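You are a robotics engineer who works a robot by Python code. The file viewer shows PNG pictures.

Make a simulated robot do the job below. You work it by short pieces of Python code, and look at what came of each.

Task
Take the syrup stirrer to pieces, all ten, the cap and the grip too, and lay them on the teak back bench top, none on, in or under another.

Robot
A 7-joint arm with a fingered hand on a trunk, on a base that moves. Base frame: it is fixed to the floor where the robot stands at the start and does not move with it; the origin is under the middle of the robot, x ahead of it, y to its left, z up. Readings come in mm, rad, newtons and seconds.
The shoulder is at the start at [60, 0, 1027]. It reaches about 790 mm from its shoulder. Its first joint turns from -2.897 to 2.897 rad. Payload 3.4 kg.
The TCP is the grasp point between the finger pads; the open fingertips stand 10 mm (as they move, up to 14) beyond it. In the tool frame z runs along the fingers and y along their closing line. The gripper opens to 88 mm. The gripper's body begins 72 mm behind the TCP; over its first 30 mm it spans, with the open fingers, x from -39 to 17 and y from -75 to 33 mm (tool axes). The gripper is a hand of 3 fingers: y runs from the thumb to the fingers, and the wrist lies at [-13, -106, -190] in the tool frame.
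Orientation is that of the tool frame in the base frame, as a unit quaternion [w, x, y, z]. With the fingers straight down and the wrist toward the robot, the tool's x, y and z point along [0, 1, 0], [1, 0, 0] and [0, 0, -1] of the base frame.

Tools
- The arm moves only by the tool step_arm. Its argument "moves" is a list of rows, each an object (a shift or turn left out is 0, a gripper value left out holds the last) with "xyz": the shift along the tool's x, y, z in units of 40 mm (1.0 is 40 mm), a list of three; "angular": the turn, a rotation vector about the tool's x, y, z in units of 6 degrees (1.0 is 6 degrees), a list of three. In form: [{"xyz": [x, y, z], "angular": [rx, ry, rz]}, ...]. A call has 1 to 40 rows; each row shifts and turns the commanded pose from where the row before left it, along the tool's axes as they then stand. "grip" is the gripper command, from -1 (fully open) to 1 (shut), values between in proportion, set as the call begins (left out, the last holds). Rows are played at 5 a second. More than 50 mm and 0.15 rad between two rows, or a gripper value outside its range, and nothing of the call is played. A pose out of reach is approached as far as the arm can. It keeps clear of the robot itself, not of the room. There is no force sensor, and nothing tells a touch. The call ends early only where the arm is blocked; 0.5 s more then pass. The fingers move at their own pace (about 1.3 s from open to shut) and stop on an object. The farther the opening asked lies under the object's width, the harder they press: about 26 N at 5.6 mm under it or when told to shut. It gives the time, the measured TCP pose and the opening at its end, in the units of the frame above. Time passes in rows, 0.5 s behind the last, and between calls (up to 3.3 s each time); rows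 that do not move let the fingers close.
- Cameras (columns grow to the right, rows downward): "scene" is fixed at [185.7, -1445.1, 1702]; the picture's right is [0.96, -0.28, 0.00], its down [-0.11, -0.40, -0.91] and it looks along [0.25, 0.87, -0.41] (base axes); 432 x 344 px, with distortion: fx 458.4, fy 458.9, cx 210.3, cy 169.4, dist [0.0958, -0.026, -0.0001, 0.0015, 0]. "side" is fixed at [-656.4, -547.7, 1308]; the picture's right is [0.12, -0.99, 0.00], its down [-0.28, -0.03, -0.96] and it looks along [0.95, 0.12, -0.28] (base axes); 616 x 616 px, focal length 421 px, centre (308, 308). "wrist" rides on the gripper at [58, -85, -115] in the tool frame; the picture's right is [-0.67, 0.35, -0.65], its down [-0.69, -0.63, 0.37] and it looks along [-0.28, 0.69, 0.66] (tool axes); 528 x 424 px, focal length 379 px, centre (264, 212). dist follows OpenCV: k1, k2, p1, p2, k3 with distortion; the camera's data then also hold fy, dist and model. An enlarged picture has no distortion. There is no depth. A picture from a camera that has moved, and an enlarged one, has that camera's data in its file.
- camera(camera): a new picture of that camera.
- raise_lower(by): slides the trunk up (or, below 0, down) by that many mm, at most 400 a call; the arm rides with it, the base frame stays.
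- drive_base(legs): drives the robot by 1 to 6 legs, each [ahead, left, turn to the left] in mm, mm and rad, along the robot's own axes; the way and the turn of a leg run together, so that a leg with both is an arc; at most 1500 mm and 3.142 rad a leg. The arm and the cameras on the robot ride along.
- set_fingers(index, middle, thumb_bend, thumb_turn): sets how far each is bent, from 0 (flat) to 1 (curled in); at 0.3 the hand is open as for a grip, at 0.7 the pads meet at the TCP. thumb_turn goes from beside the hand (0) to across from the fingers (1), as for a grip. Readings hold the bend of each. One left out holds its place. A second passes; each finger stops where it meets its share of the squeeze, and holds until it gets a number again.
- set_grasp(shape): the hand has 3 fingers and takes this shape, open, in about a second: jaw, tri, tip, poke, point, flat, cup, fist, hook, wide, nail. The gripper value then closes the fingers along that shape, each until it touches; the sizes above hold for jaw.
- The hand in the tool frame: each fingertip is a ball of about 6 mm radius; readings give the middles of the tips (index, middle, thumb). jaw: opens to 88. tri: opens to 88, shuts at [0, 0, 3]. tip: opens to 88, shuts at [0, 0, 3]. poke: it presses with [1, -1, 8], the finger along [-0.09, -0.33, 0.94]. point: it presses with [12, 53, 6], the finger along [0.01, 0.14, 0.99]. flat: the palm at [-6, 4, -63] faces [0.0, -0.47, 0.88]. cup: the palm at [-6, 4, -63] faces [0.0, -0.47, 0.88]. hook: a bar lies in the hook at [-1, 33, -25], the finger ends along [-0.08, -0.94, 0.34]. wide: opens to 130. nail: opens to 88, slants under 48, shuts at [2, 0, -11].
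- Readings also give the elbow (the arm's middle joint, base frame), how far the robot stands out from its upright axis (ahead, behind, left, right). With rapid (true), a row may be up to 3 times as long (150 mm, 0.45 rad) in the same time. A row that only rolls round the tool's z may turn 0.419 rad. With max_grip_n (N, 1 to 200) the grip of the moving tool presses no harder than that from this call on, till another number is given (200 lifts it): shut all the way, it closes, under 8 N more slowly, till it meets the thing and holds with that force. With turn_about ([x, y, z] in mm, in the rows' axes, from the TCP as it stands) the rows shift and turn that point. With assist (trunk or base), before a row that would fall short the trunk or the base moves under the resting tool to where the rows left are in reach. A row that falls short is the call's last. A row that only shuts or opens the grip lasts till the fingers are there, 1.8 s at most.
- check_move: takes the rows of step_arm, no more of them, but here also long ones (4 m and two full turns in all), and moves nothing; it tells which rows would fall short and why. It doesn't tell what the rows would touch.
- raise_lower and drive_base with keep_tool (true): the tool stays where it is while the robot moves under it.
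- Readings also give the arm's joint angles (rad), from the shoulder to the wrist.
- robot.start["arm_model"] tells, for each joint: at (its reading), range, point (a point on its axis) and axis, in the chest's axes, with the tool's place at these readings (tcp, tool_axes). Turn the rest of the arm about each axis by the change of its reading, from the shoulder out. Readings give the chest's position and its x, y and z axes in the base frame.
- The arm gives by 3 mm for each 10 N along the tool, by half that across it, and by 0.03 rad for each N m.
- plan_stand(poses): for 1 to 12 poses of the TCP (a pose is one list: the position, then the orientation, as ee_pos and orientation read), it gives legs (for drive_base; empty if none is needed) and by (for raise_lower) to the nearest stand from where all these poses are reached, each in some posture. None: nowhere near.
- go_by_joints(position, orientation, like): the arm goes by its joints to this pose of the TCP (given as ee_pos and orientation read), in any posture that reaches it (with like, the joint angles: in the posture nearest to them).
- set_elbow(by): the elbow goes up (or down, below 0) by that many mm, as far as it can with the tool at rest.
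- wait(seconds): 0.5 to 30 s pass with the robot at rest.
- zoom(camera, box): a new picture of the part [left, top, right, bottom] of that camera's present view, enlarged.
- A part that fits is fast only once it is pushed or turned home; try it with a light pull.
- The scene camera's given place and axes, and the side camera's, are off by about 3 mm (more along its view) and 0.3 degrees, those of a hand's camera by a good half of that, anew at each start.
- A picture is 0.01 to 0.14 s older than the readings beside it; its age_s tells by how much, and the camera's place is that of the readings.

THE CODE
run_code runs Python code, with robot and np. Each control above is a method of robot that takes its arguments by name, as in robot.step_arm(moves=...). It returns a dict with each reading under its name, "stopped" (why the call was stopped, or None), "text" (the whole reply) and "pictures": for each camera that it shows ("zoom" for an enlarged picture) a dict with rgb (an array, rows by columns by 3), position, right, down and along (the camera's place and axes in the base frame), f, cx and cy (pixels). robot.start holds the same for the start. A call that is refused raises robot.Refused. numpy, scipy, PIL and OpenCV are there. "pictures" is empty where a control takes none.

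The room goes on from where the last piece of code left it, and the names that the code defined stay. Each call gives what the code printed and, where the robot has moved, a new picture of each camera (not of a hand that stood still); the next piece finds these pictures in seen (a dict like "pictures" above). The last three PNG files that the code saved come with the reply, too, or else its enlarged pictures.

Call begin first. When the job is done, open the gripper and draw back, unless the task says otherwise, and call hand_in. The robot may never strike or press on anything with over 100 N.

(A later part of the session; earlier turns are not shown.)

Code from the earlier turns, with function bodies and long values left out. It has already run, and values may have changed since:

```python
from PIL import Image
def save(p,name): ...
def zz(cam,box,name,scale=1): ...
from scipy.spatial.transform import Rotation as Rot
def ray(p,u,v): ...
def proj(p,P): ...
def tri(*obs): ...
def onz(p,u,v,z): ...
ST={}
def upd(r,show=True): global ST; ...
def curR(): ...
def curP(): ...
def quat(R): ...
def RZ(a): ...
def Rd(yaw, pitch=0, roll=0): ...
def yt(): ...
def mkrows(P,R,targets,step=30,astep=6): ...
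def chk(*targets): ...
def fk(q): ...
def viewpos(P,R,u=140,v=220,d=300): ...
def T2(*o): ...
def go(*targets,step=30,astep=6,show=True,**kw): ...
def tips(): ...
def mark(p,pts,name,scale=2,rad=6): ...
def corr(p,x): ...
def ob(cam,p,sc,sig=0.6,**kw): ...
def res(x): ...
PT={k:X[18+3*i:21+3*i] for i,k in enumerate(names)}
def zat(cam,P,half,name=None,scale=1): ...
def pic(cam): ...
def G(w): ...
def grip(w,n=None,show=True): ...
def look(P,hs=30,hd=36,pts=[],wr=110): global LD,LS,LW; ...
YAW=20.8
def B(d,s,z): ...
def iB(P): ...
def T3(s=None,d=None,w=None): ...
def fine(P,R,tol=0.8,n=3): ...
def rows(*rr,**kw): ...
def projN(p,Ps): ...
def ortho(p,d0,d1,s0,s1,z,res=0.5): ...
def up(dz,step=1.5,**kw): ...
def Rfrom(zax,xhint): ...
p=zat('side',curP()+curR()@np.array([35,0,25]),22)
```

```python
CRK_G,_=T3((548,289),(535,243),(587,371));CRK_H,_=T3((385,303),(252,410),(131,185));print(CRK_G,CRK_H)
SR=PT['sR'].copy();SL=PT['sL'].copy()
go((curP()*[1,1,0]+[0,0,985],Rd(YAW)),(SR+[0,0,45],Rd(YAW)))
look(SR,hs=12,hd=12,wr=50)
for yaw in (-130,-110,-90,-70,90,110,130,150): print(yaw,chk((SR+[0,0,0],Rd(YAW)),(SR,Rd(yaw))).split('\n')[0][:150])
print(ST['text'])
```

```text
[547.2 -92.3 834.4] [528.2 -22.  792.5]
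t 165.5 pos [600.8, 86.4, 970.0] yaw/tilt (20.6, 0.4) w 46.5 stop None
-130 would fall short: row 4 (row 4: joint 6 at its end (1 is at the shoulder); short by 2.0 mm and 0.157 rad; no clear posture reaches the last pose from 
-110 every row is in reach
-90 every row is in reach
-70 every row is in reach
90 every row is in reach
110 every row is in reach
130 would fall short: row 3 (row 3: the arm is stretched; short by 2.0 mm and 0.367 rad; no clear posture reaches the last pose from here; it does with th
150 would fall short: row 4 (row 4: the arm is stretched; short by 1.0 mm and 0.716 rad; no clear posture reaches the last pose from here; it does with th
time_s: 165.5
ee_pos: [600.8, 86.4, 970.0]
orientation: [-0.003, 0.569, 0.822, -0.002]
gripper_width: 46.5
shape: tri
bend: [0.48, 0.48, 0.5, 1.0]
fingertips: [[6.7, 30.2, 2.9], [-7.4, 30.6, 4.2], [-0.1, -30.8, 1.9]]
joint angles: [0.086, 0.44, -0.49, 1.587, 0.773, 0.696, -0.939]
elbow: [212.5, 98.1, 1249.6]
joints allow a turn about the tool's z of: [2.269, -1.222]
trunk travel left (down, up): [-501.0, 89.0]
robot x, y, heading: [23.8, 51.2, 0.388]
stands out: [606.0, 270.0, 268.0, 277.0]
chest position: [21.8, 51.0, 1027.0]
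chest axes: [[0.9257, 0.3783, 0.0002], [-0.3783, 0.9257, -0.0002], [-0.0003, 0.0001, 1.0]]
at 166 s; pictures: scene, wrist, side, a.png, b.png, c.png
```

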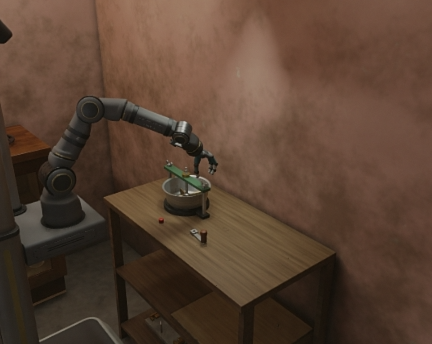

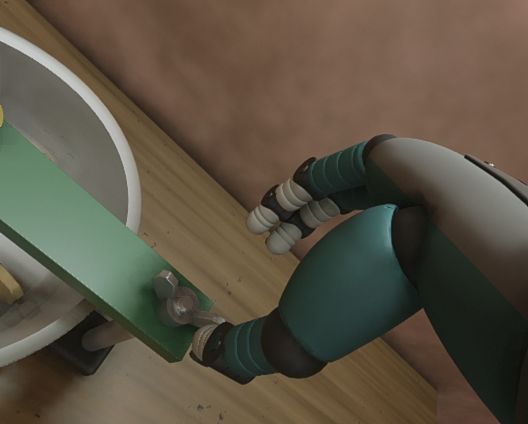

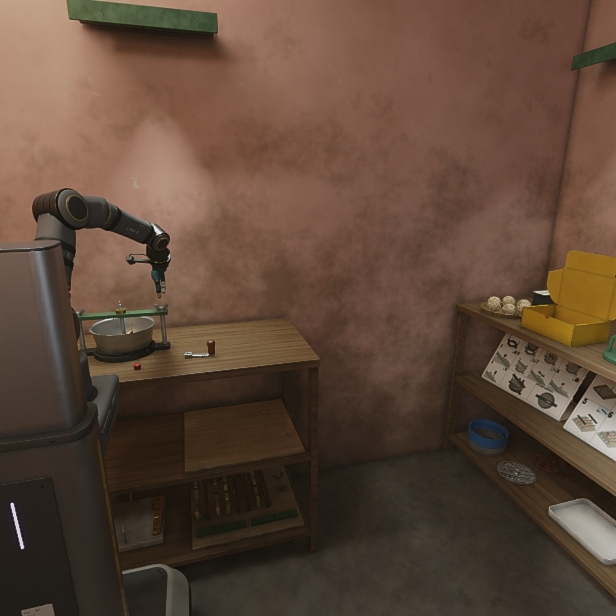

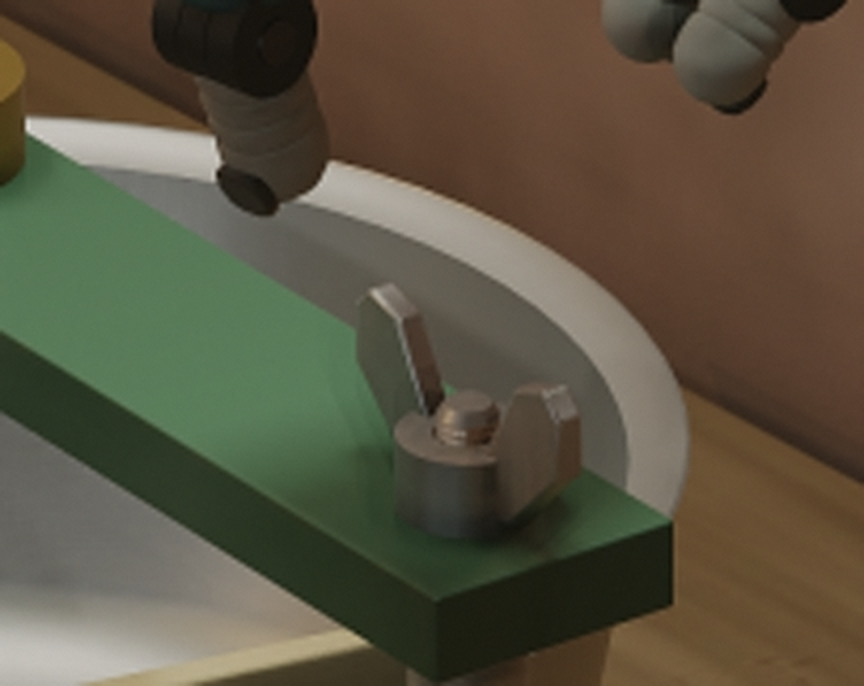

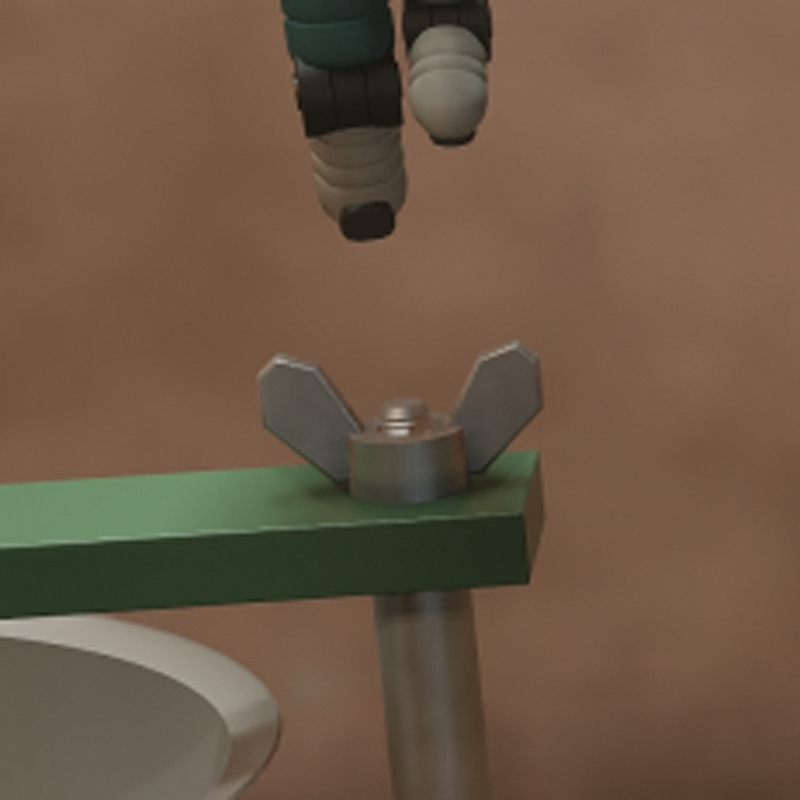

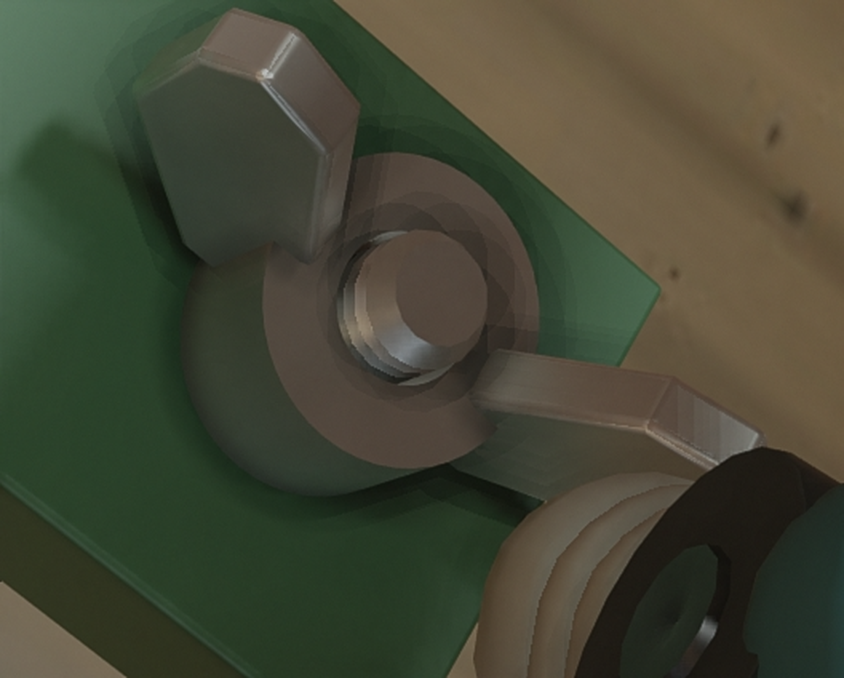

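```python
s,e=T3((468,399),(403,404),(442,288));print('stud',s,e)
wl,e=T3((381,288),(279,357),(250,42));print(wl,e)
wr,e=T3((556,388),(518,344),(748,440));print(wr,e)
d=wl-wr;print('wing yaw',np.degrees(np.arctan2(d[1],d[0]))-90)
SR[:2]=(SR[:2]+s[:2])/2
R=Rd(YAW)
grip(36)
tg=np.array([SR[0],SR[1],922.5])
go((tg+[0,0,20],R));go((tg,R),step=5);fine(tg,R,0.8,2)
grip(22)
look(SR,hs=16,hd=18,wr=80)
```

```text
stud [597.3  88.1 924.4] [0.3, 0.2, 0.4]
[590.8 105.4 932.6] [0.4, 1.2, 1.5]
[604.   71.7 932.9] [0.2, 0.4, 0.5]
wing yaw 21.389851191156183
t 166.6 pos [600.5, 86.8, 969.8] yaw/tilt (20.7, 0.3) w 35.9 stop None
tips [[7.0, 24.5, 3.2], [-8.1, 24.1, 3.0], [-0.2, -23.9, 2.7]] bend [0.54, 0.54, 0.53, 1.0]
t 167.4 pos [596.0, 87.9, 943.3] yaw/tilt (20.7, 0.3) w 36.1 stop None
t 168.7 pos [595.0, 87.2, 922.0] yaw/tilt (20.6, 0.3) w 36.1 stop None
fine [599.   87.2 922.4] [ 1.8  -0.61 -0.1 ] (21.2, 0.3)
t 171.5 pos [599.4, 87.3, 922.4] yaw/tilt (21.1, 0.3) w 22.5 stop None
tips [[7.4, 15.8, 2.4], [-8.0, 15.7, 2.9], [0.7, -16.2, 1.0]] bend [0.61, 0.61, 0.6, 1.0]
at 171 s; pictures: scene, wrist, side, a.png, b.png, c.png
```

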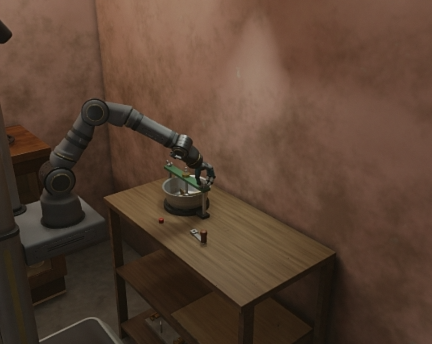

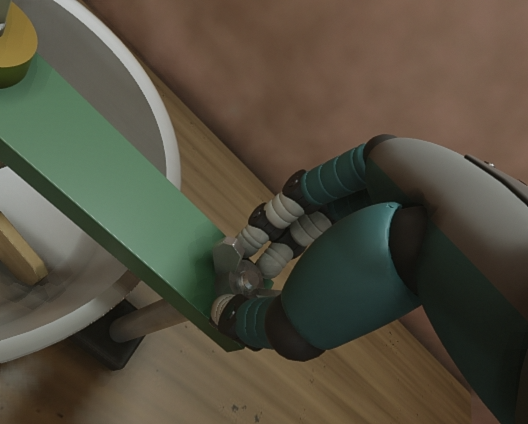

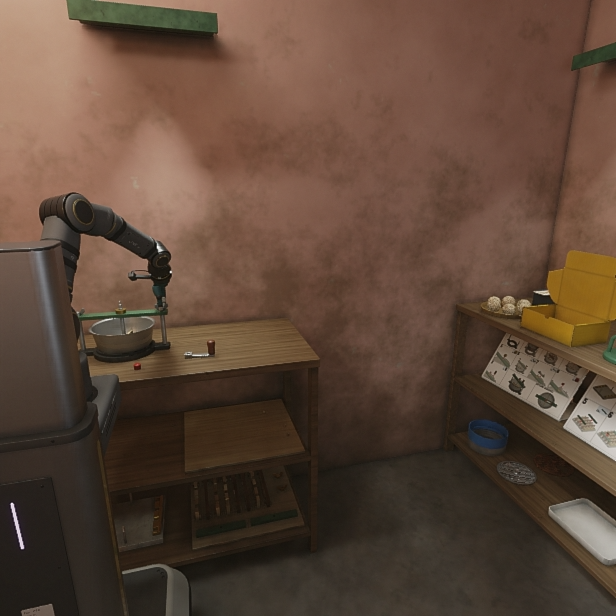

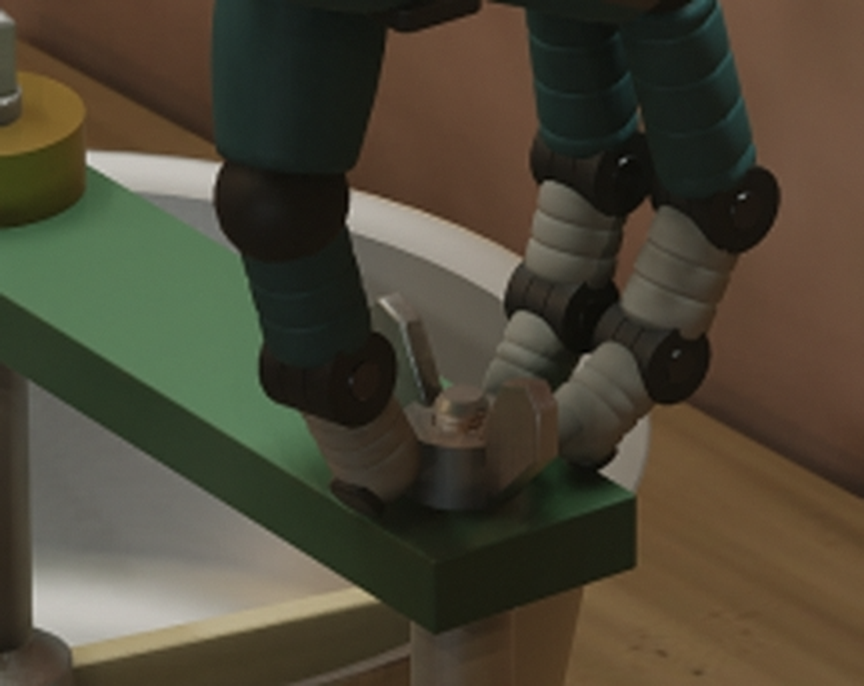

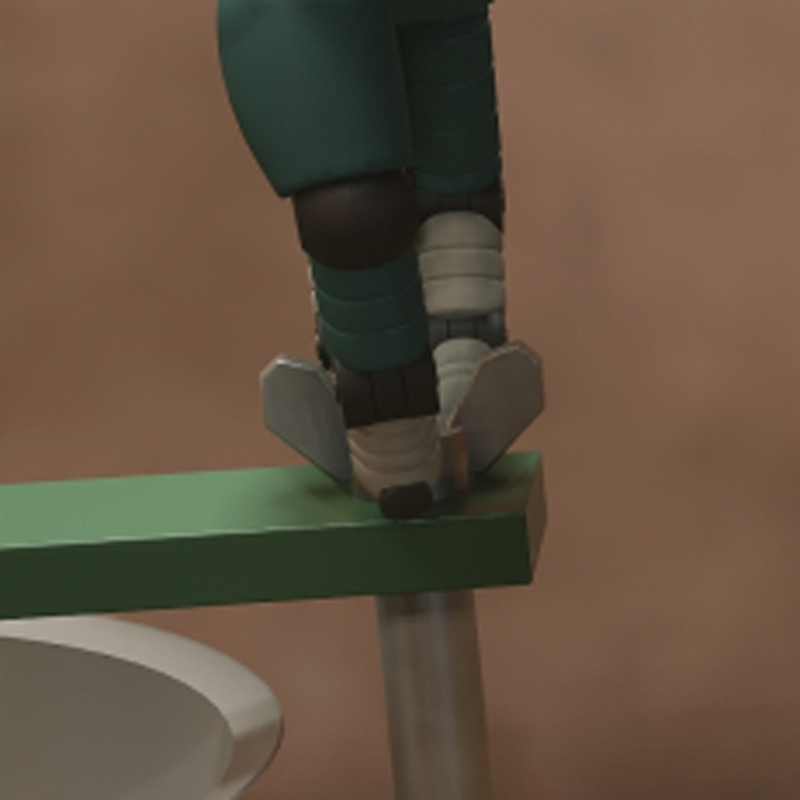

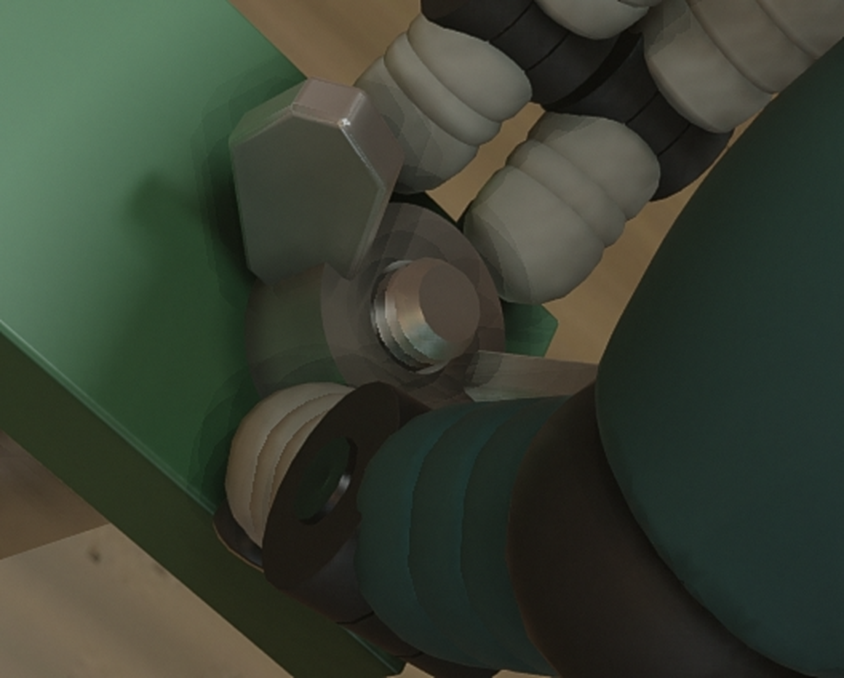

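```python
def fine(P,R,tol=0.8,n=3,gain=0.6):
    for i in range(n):
        e=np.array(P)-curP();ea=np.degrees(np.linalg.norm(Rot.from_matrix(curR().T@R).as_rotvec()))
        if np.linalg.norm(e)<tol and ea<0.7: break
        go((curP()+gain*e,R),show=False)
    print('fine',curP(),curP()-P,yt())
go((curP()+[-1.2,0.2,0],None))
grip(0,10)
rows(*[(0,0,0,0,0,-3)]*12);print(ST['fingertips'])
look(SR,hs=16,hd=18,wr=80)
```

```text
t 172.1 pos [599.4, 87.6, 922.2] yaw/tilt (21.2, 0.3) w 22.6 stop None
t 173.7 pos [597.9, 87.6, 921.1] yaw/tilt (21.1, 0.4) w 11.3 stop None
tips [[8.8, 8.9, 3.4], [-6.5, 11.2, 2.6], [1.1, -12.4, 2.1]] bend [0.67, 0.66, 0.64, 1.0]
t 176.6 pos [597.6, 87.3, 921.0] yaw/tilt (57.0, 0.4) w 10.9 stop None
[[6.8, 9.1, 2.7], [-7.0, 10.3, 3.0], [-0.1, -14.2, 1.7]]
at 177 s; pictures: scene, wrist, side, a.png, b.png, c.png
```

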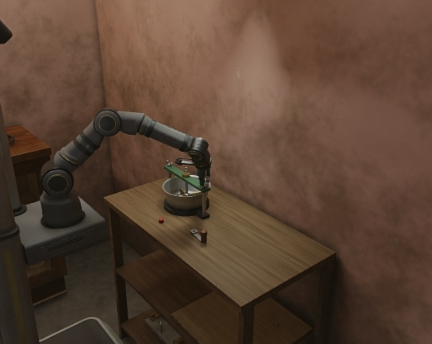

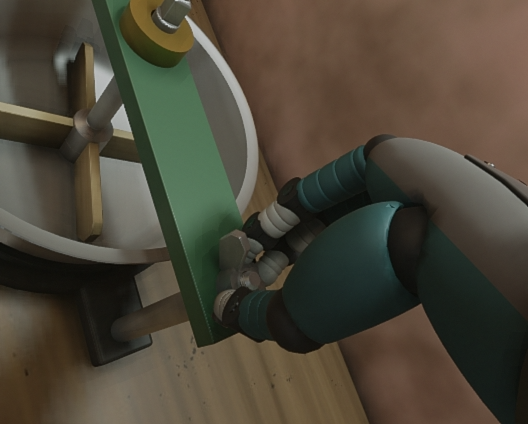

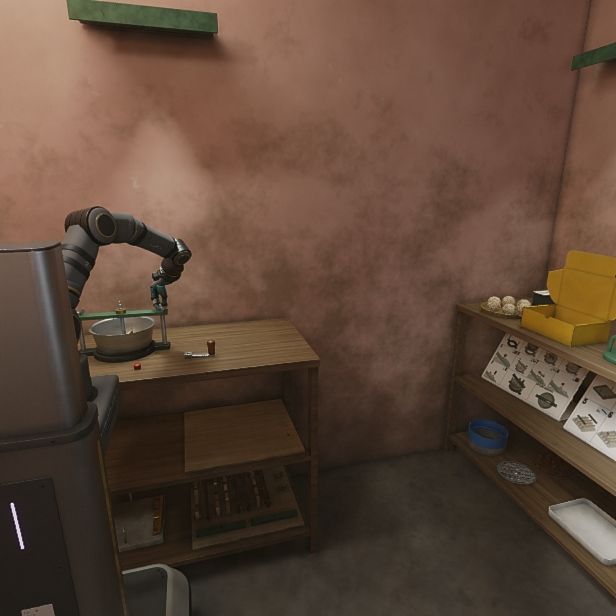

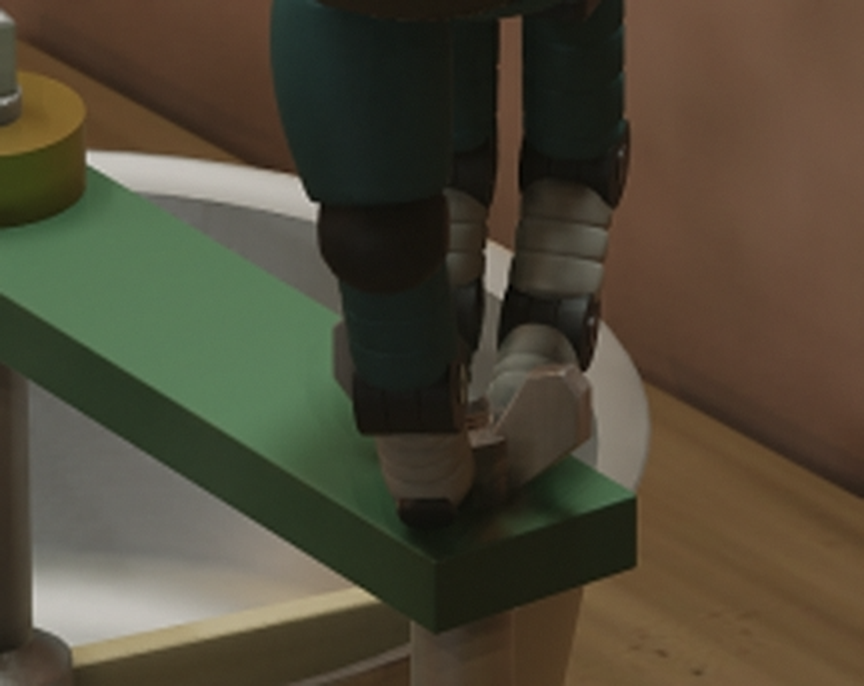

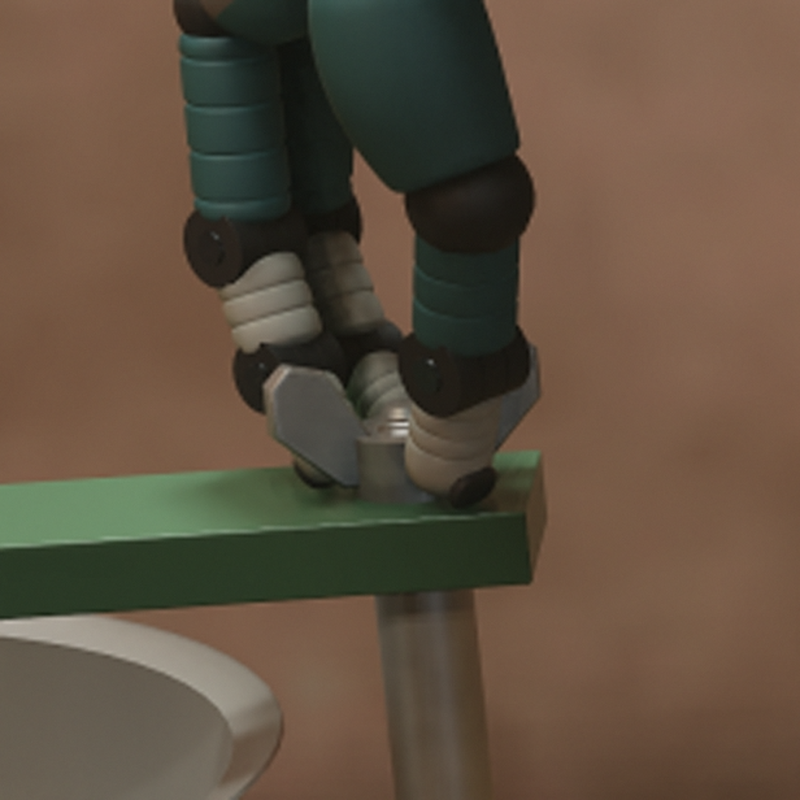

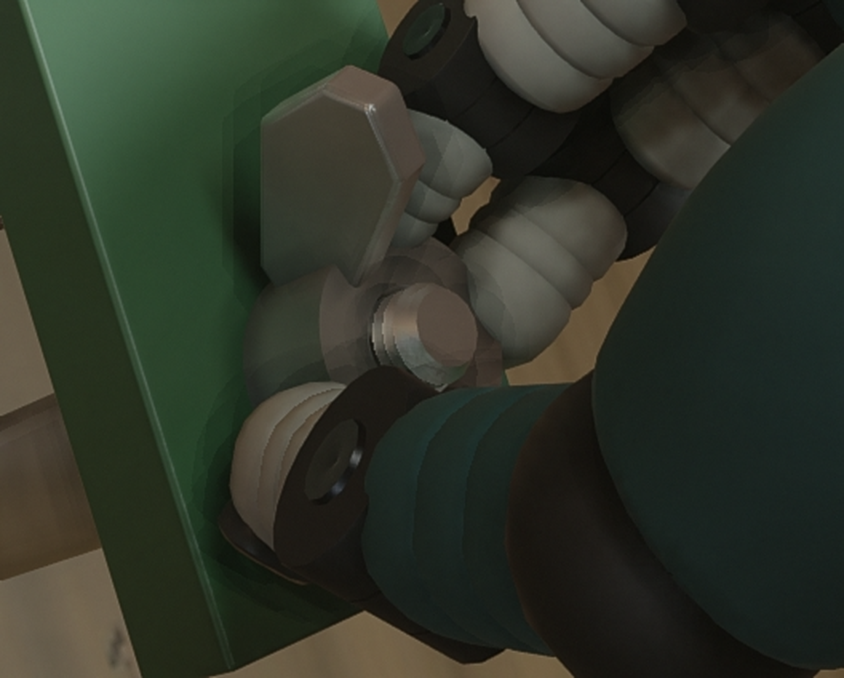

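```python
rows(*[(0,0,-0.1,0,0,-5)]*6);print(ST['fingertips'])
p=zat('wrist',SR,80);mark(p,[],'a.png',1.3)
rows((0,0,-1.5),(0,0,-1.5),(0,0,-1));print(ST['fingertips'])
p=zat('wrist',SR,80);mark(p,[],'b.png',1.3)
p=zat('side',SR,18);mark(p,[],'c.png',1.3)
```

```text
t 178.2 pos [597.5, 87.3, 921.2] yaw/tilt (86.6, 0.2) w 9.8 stop None
[[6.4, 8.2, 2.7], [-7.0, 10.3, 3.0], [-0.6, -13.5, 3.5]]
t 179.0 pos [597.3, 88.0, 924.5] yaw/tilt (86.8, 0.3) w 9.2 stop None
[[8.0, 8.7, 2.1], [-7.0, 10.3, 3.0], [0.4, -13.5, 2.8]]
at 179 s; pictures: scene, wrist, side, a.png, b.png, c.png
```

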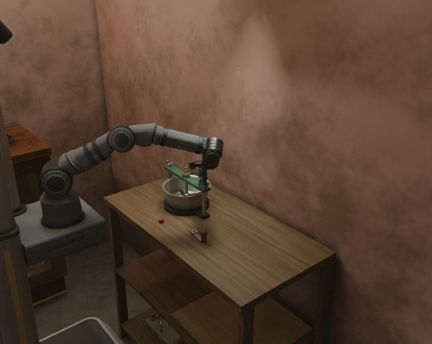

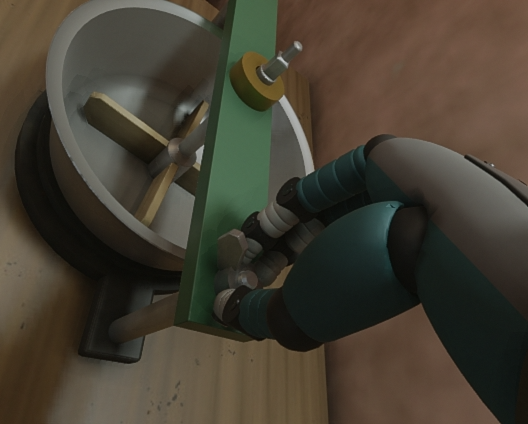

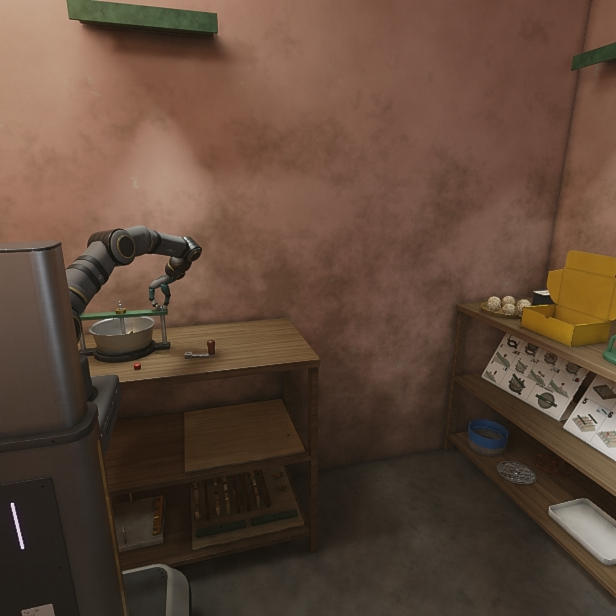

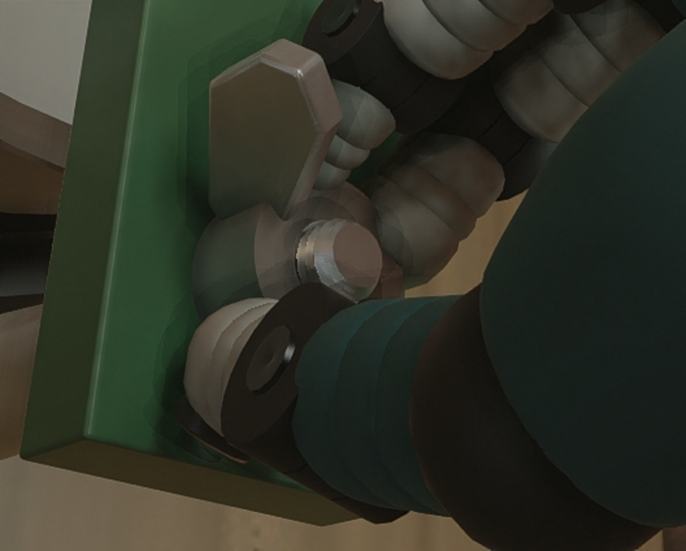

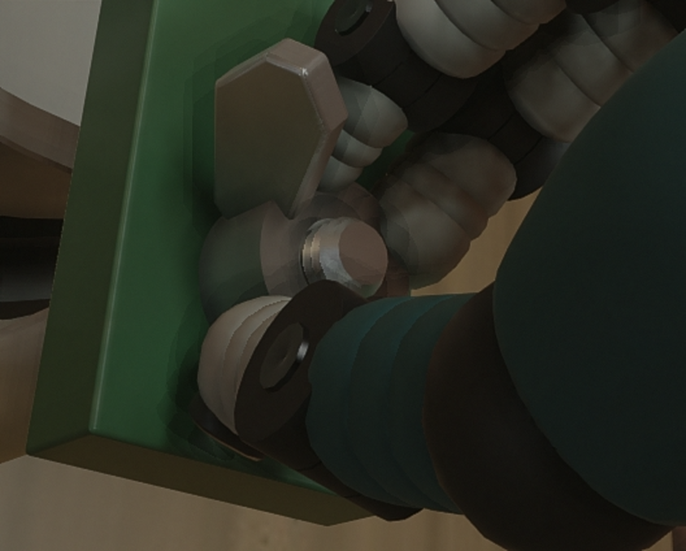

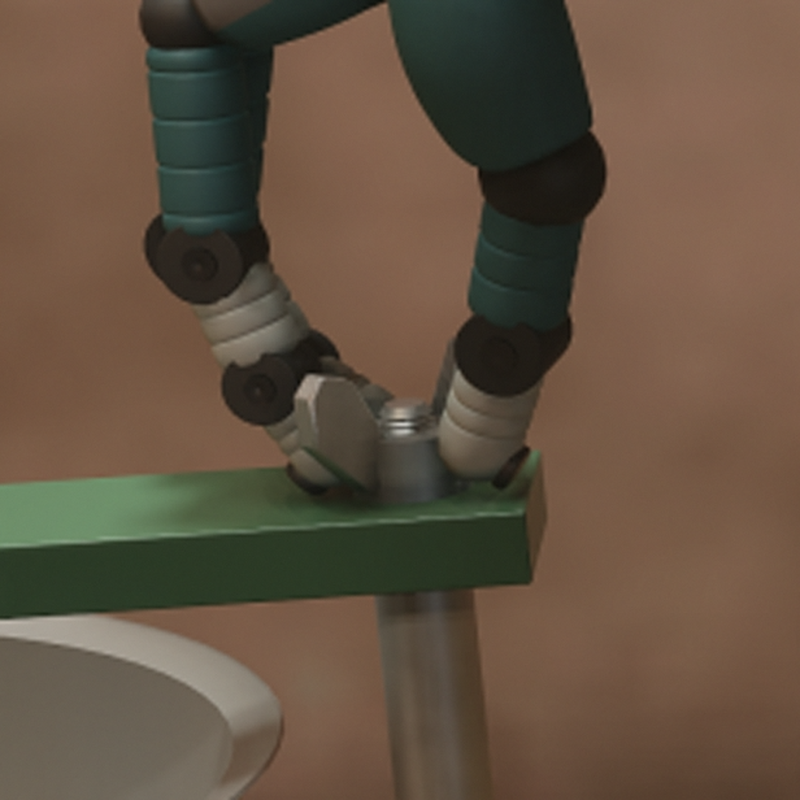

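```python
def yawpath(P,y0,y1,dz=0,n=None):
    n=n or max(1,int(np.ceil(abs(y1-y0)/45)))
    return [(np.array(P)+[0,0,dz*i/n],Rd(y0+(y1-y0)*i/n)) for i in range(1,n+1)]
def release_back(S,z,y1):
    grip(30,show=False)
    P=np.array([S[0],S[1],z+26])
    go((P,None),step=9,show=False)
    go(*yawpath(P,yt()[0],y1),astep=8.5,show=False)
def seat(S,z,yaw):
    R=Rd(yaw);tg=np.array([S[0],S[1],z])
    go((tg+[0,0,20],R),show=False)
    go((tg,R),step=6,show=False);fine(tg,R,1.0,2)
def turn(deg,dz=0,st=6):
    n=int(np.ceil(deg/st))
    rr=[(0,0,-dz/n,0,0,-deg/n)]*n
    r=rows(*rr);print(ST['fingertips'])
release_back(SR,922,-97)
print(ST['text'])
seat(SR,922.5,-97)
look(SR,hs=16,hd=18,wr=80)
```

```text
time_s: 187.0
ee_pos: [597.5, 87.6, 950.7]
orientation: [0.004, 0.998, -0.058, -0.001]
gripper_width: 31.8
shape: tri
bend: [0.56, 0.57, 0.55, 1.0]
fingertips: [[9.0, 20.8, 3.2], [-7.7, 20.4, 3.3], [-0.4, -22.3, 2.0]]
joint angles: [-0.309, 1.21, -1.311, 0.869, 0.48, 1.595, 1.531]
elbow: [286.0, 206.3, 1111.6]
joints allow a turn about the tool's z of: [0.175, -3.316]
trunk travel left (down, up): [-501.0, 89.0]
robot x, y, heading: [23.8, 51.2, 0.388]
stands out: [670.0, 270.0, 268.0, 277.0]
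chest position: [22.0, 51.4, 1027.0]
chest axes: [[0.9257, 0.3784, -0.0002], [-0.3784, 0.9257, -0.0005], [0.0, 0.0005, 1.0]]
fine [597.5  88.9 922.3] [ 0.3   1.09 -0.2 ] (-97.1, 0.2)
at 191 s; pictures: scene, wrist, side, a.png, b.png, c.png
```

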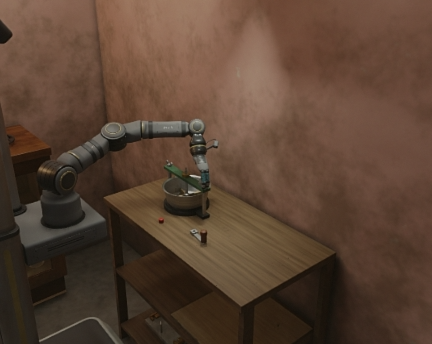

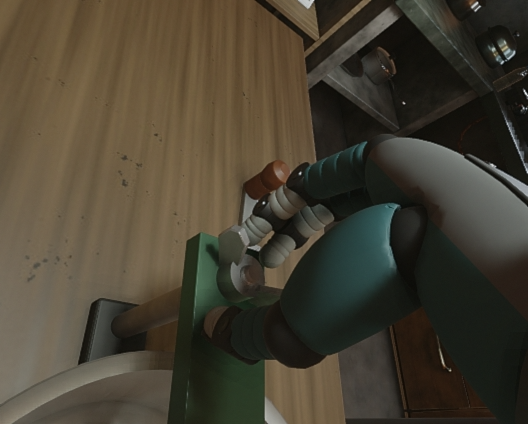

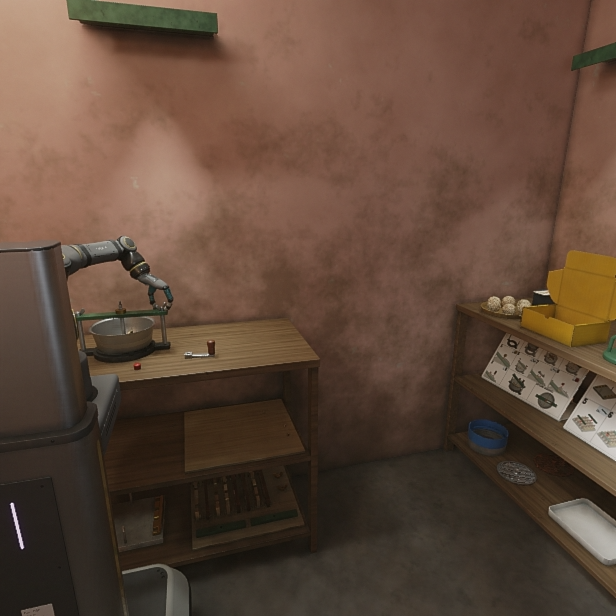

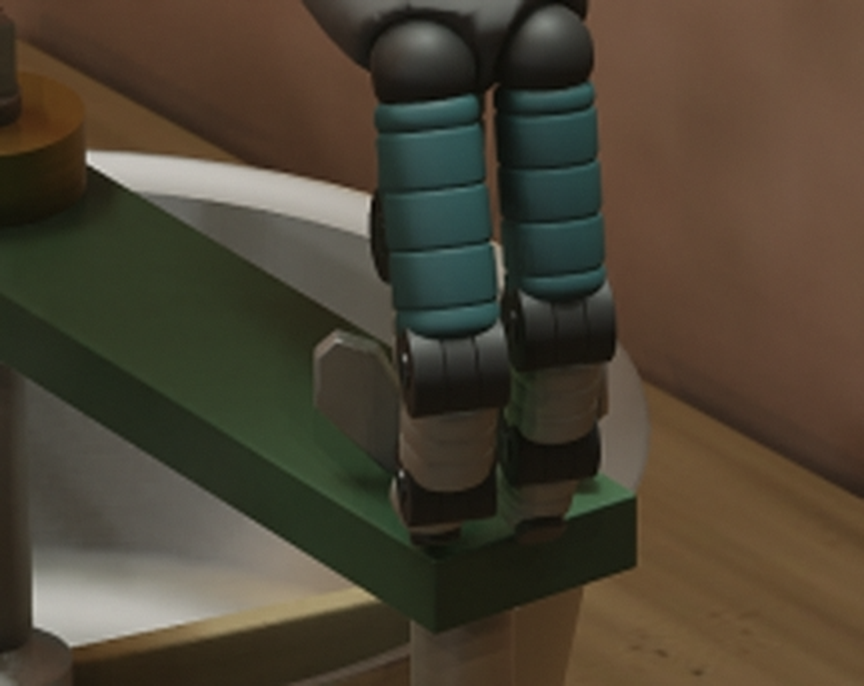

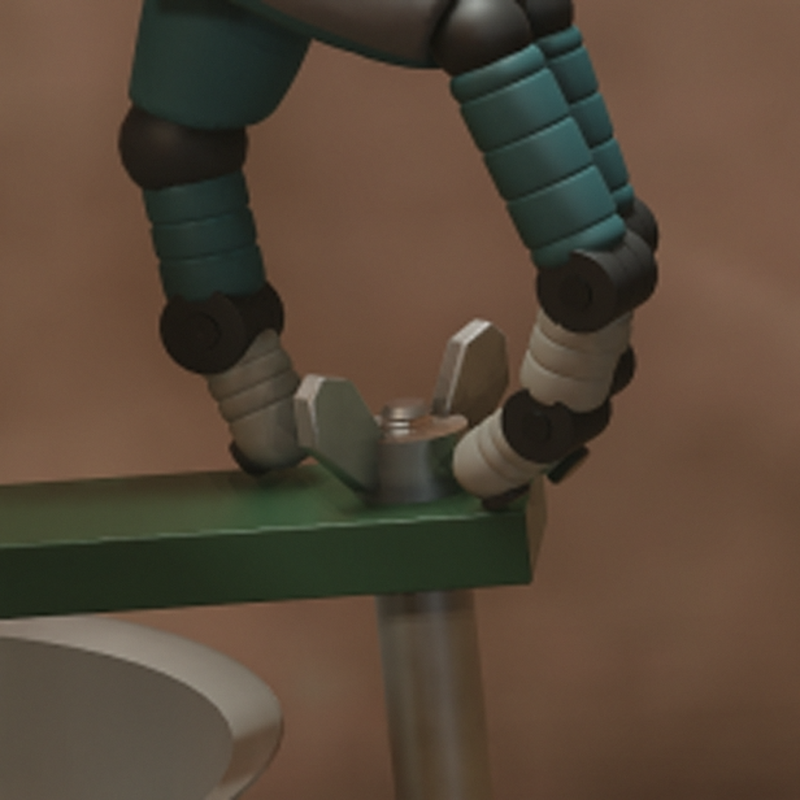

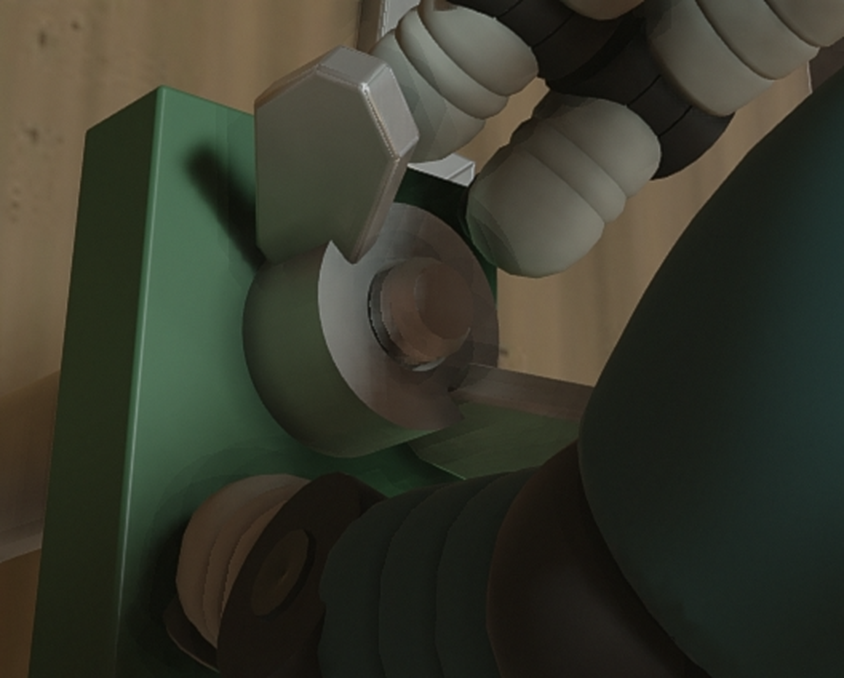

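```python
go((curP()+[0,-1,0],None),show=False)
grip(0,10)
turn(96,0.5)
p=zat('side',SR,14);mark(p,[],'a.png',1.2)
turn(90,0.5)
p=zat('side',SR,14);mark(p,[],'b.png',1.2)
p=zat('wrist',SR,80);mark(p,[],'c.png',1.3)
```

```text
t 193.7 pos [598.5, 86.7, 923.1] yaw/tilt (-97.0, 0.2) w 11.5 stop None
tips [[9.0, 9.8, 3.4], [-7.2, 10.6, 2.7], [-0.5, -12.5, 1.7]] bend [0.66, 0.65, 0.64, 1.0]
t 197.5 pos [598.5, 86.6, 922.8] yaw/tilt (-1.0, 0.5) w 10.3 stop None
[[8.9, 9.1, 3.6], [-7.5, 8.3, 2.2], [0.3, -12.9, 2.2]]
t 201.1 pos [599.0, 85.6, 922.9] yaw/tilt (89.1, 0.4) w 9.1 stop None
[[8.5, 8.9, 4.6], [-7.5, 8.3, 2.2], [0.4, -11.9, 1.6]]
at 201 s; pictures: scene, wrist, side, a.png, b.png, c.png
```

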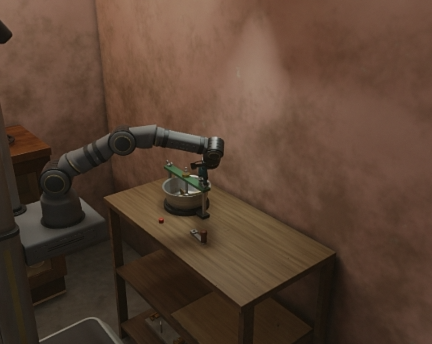

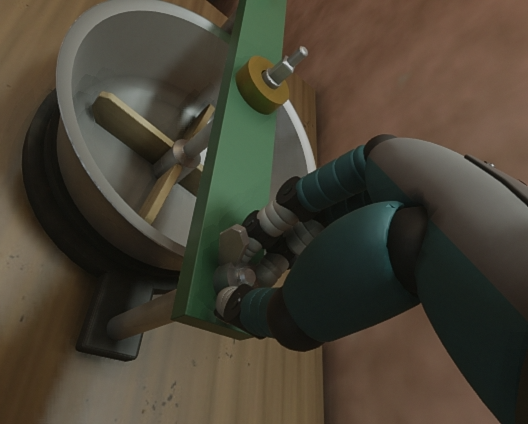

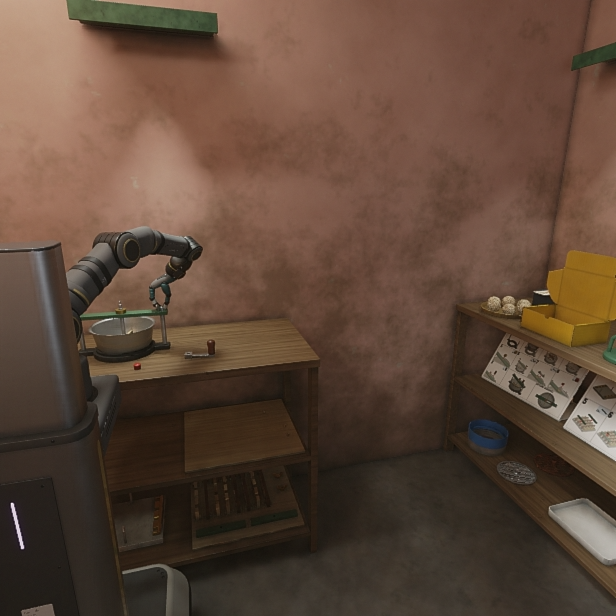

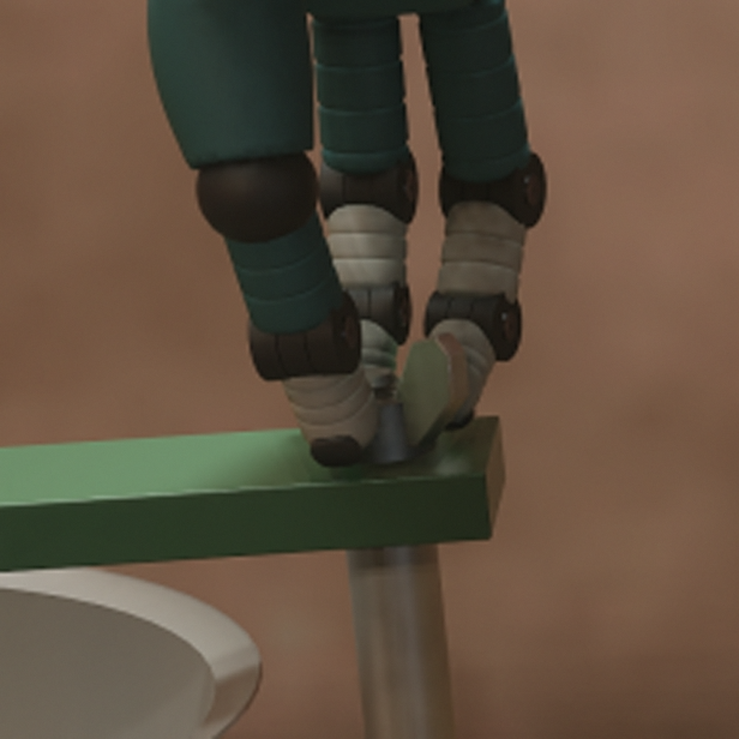

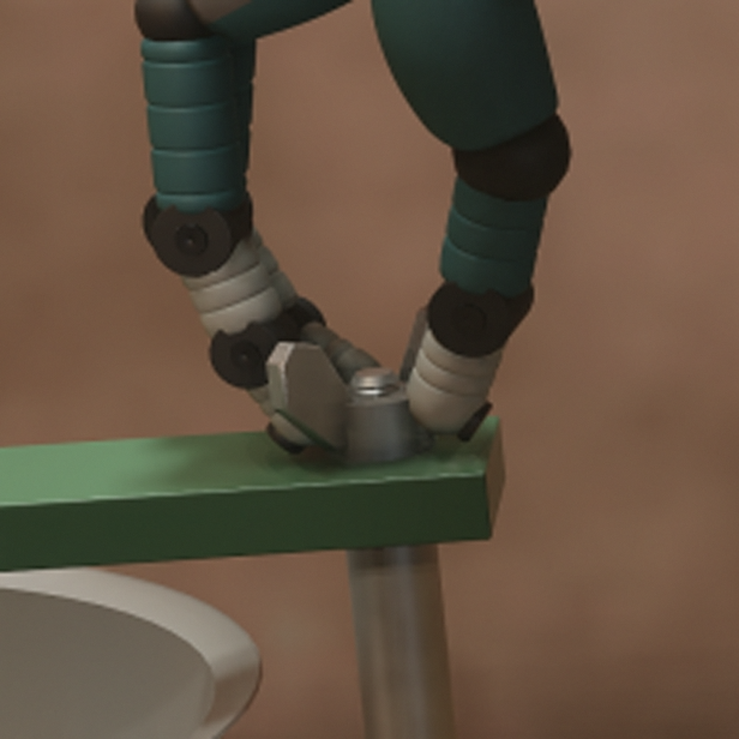

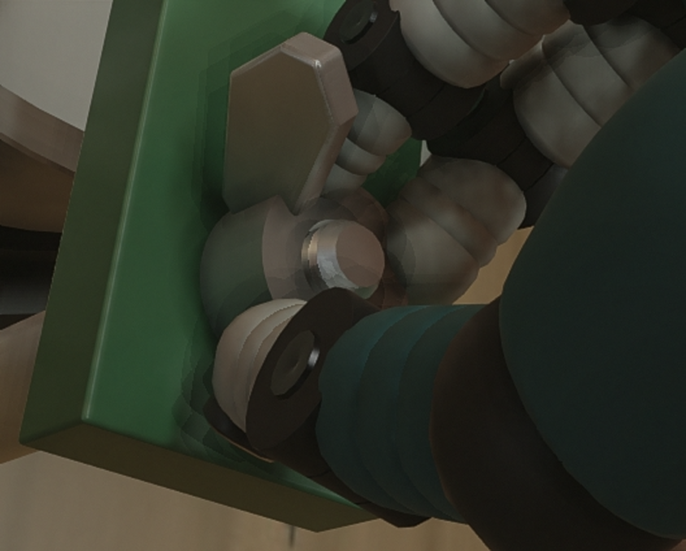

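```python
def tile(ps,name,cols=3,size=400):
    ims=[np.array(Image.fromarray(p['rgb']).resize((size,int(size*p['rgb'].shape[0]/p['rgb'].shape[1])),Image.LANCZOS)) for p in ps]
    H=max(i.shape[0] for i in ims);ims=[np.pad(i,((0,H-i.shape[0]),(0,0),(0,0))) for i in ims]
    while len(ims)%cols: ims.append(np.zeros_like(ims[0]))
    Image.fromarray(np.vstack([np.hstack(ims[i:i+cols]) for i in range(0,len(ims),cols)])).save(name)
def turn(deg,dz=0,st=6):
    n=int(np.ceil(deg/st))
    mv=[{'xyz':[0,0,-dz/n/40],'angular':[0,0,-deg/n/6]}]*n
    r=upd(robot.step_arm(moves=mv),False)
    if r['stopped'] or 'out of reach' in r['text']: print('!!',r['text'])
    print('turned',curP(),yt(),ST['gripper_width'],ST['fingertips'])
PS=[]
for k in range(2):
    rows((0,0,-1.5),(0,0,-1.5));PS.append(zat('side',SR,10))
    release_back(SR,922,-97);PS.append(zat('side',SR,10))
    seat(SR+[0,-0.7,0],923,-97);grip(0,10,show=False)
    turn(186,0.8)
rows((0,0,-1.5),(0,0,-1.5));PS.append(zat('side',SR,10))
release_back(SR,922,-97);PS.append(zat('side',SR,10))
tile(PS[0::2]+PS[1::2],'a.png')
```

```text
t 201.8 pos [598.9, 85.6, 923.3] yaw/tilt (89.0, 0.3) w 9.0 stop None
fine [596.8  86.6 922.3] [-0.4  -0.51 -0.7 ] (-97.2, 0.3)
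turned [597.4  85.8 922.6] (89.1, 0.4) 7.5 [[7.6, 8.9, 2.4], [-8.4, 9.5, 2.7], [-0.1, -12.4, 3.2]]
t 222.6 pos [597.4, 85.7, 922.9] yaw/tilt (89.1, 0.4) w 8.3 stop None
fine [596.7  87.2 923.2] [-0.5   0.09  0.2 ] (-97.0, 0.2)
turned [597.8  86.6 924.1] (89.1, 0.5) 10.3 [[7.2, 8.5, 4.0], [-7.3, 10.6, 2.2], [-1.1, -12.6, 2.0]]
t 242.2 pos [597.7, 86.6, 925.3] yaw/tilt (89.2, 0.4) w 10.4 stop None
at 251 s; pictures: scene, wrist, side, a.png
```

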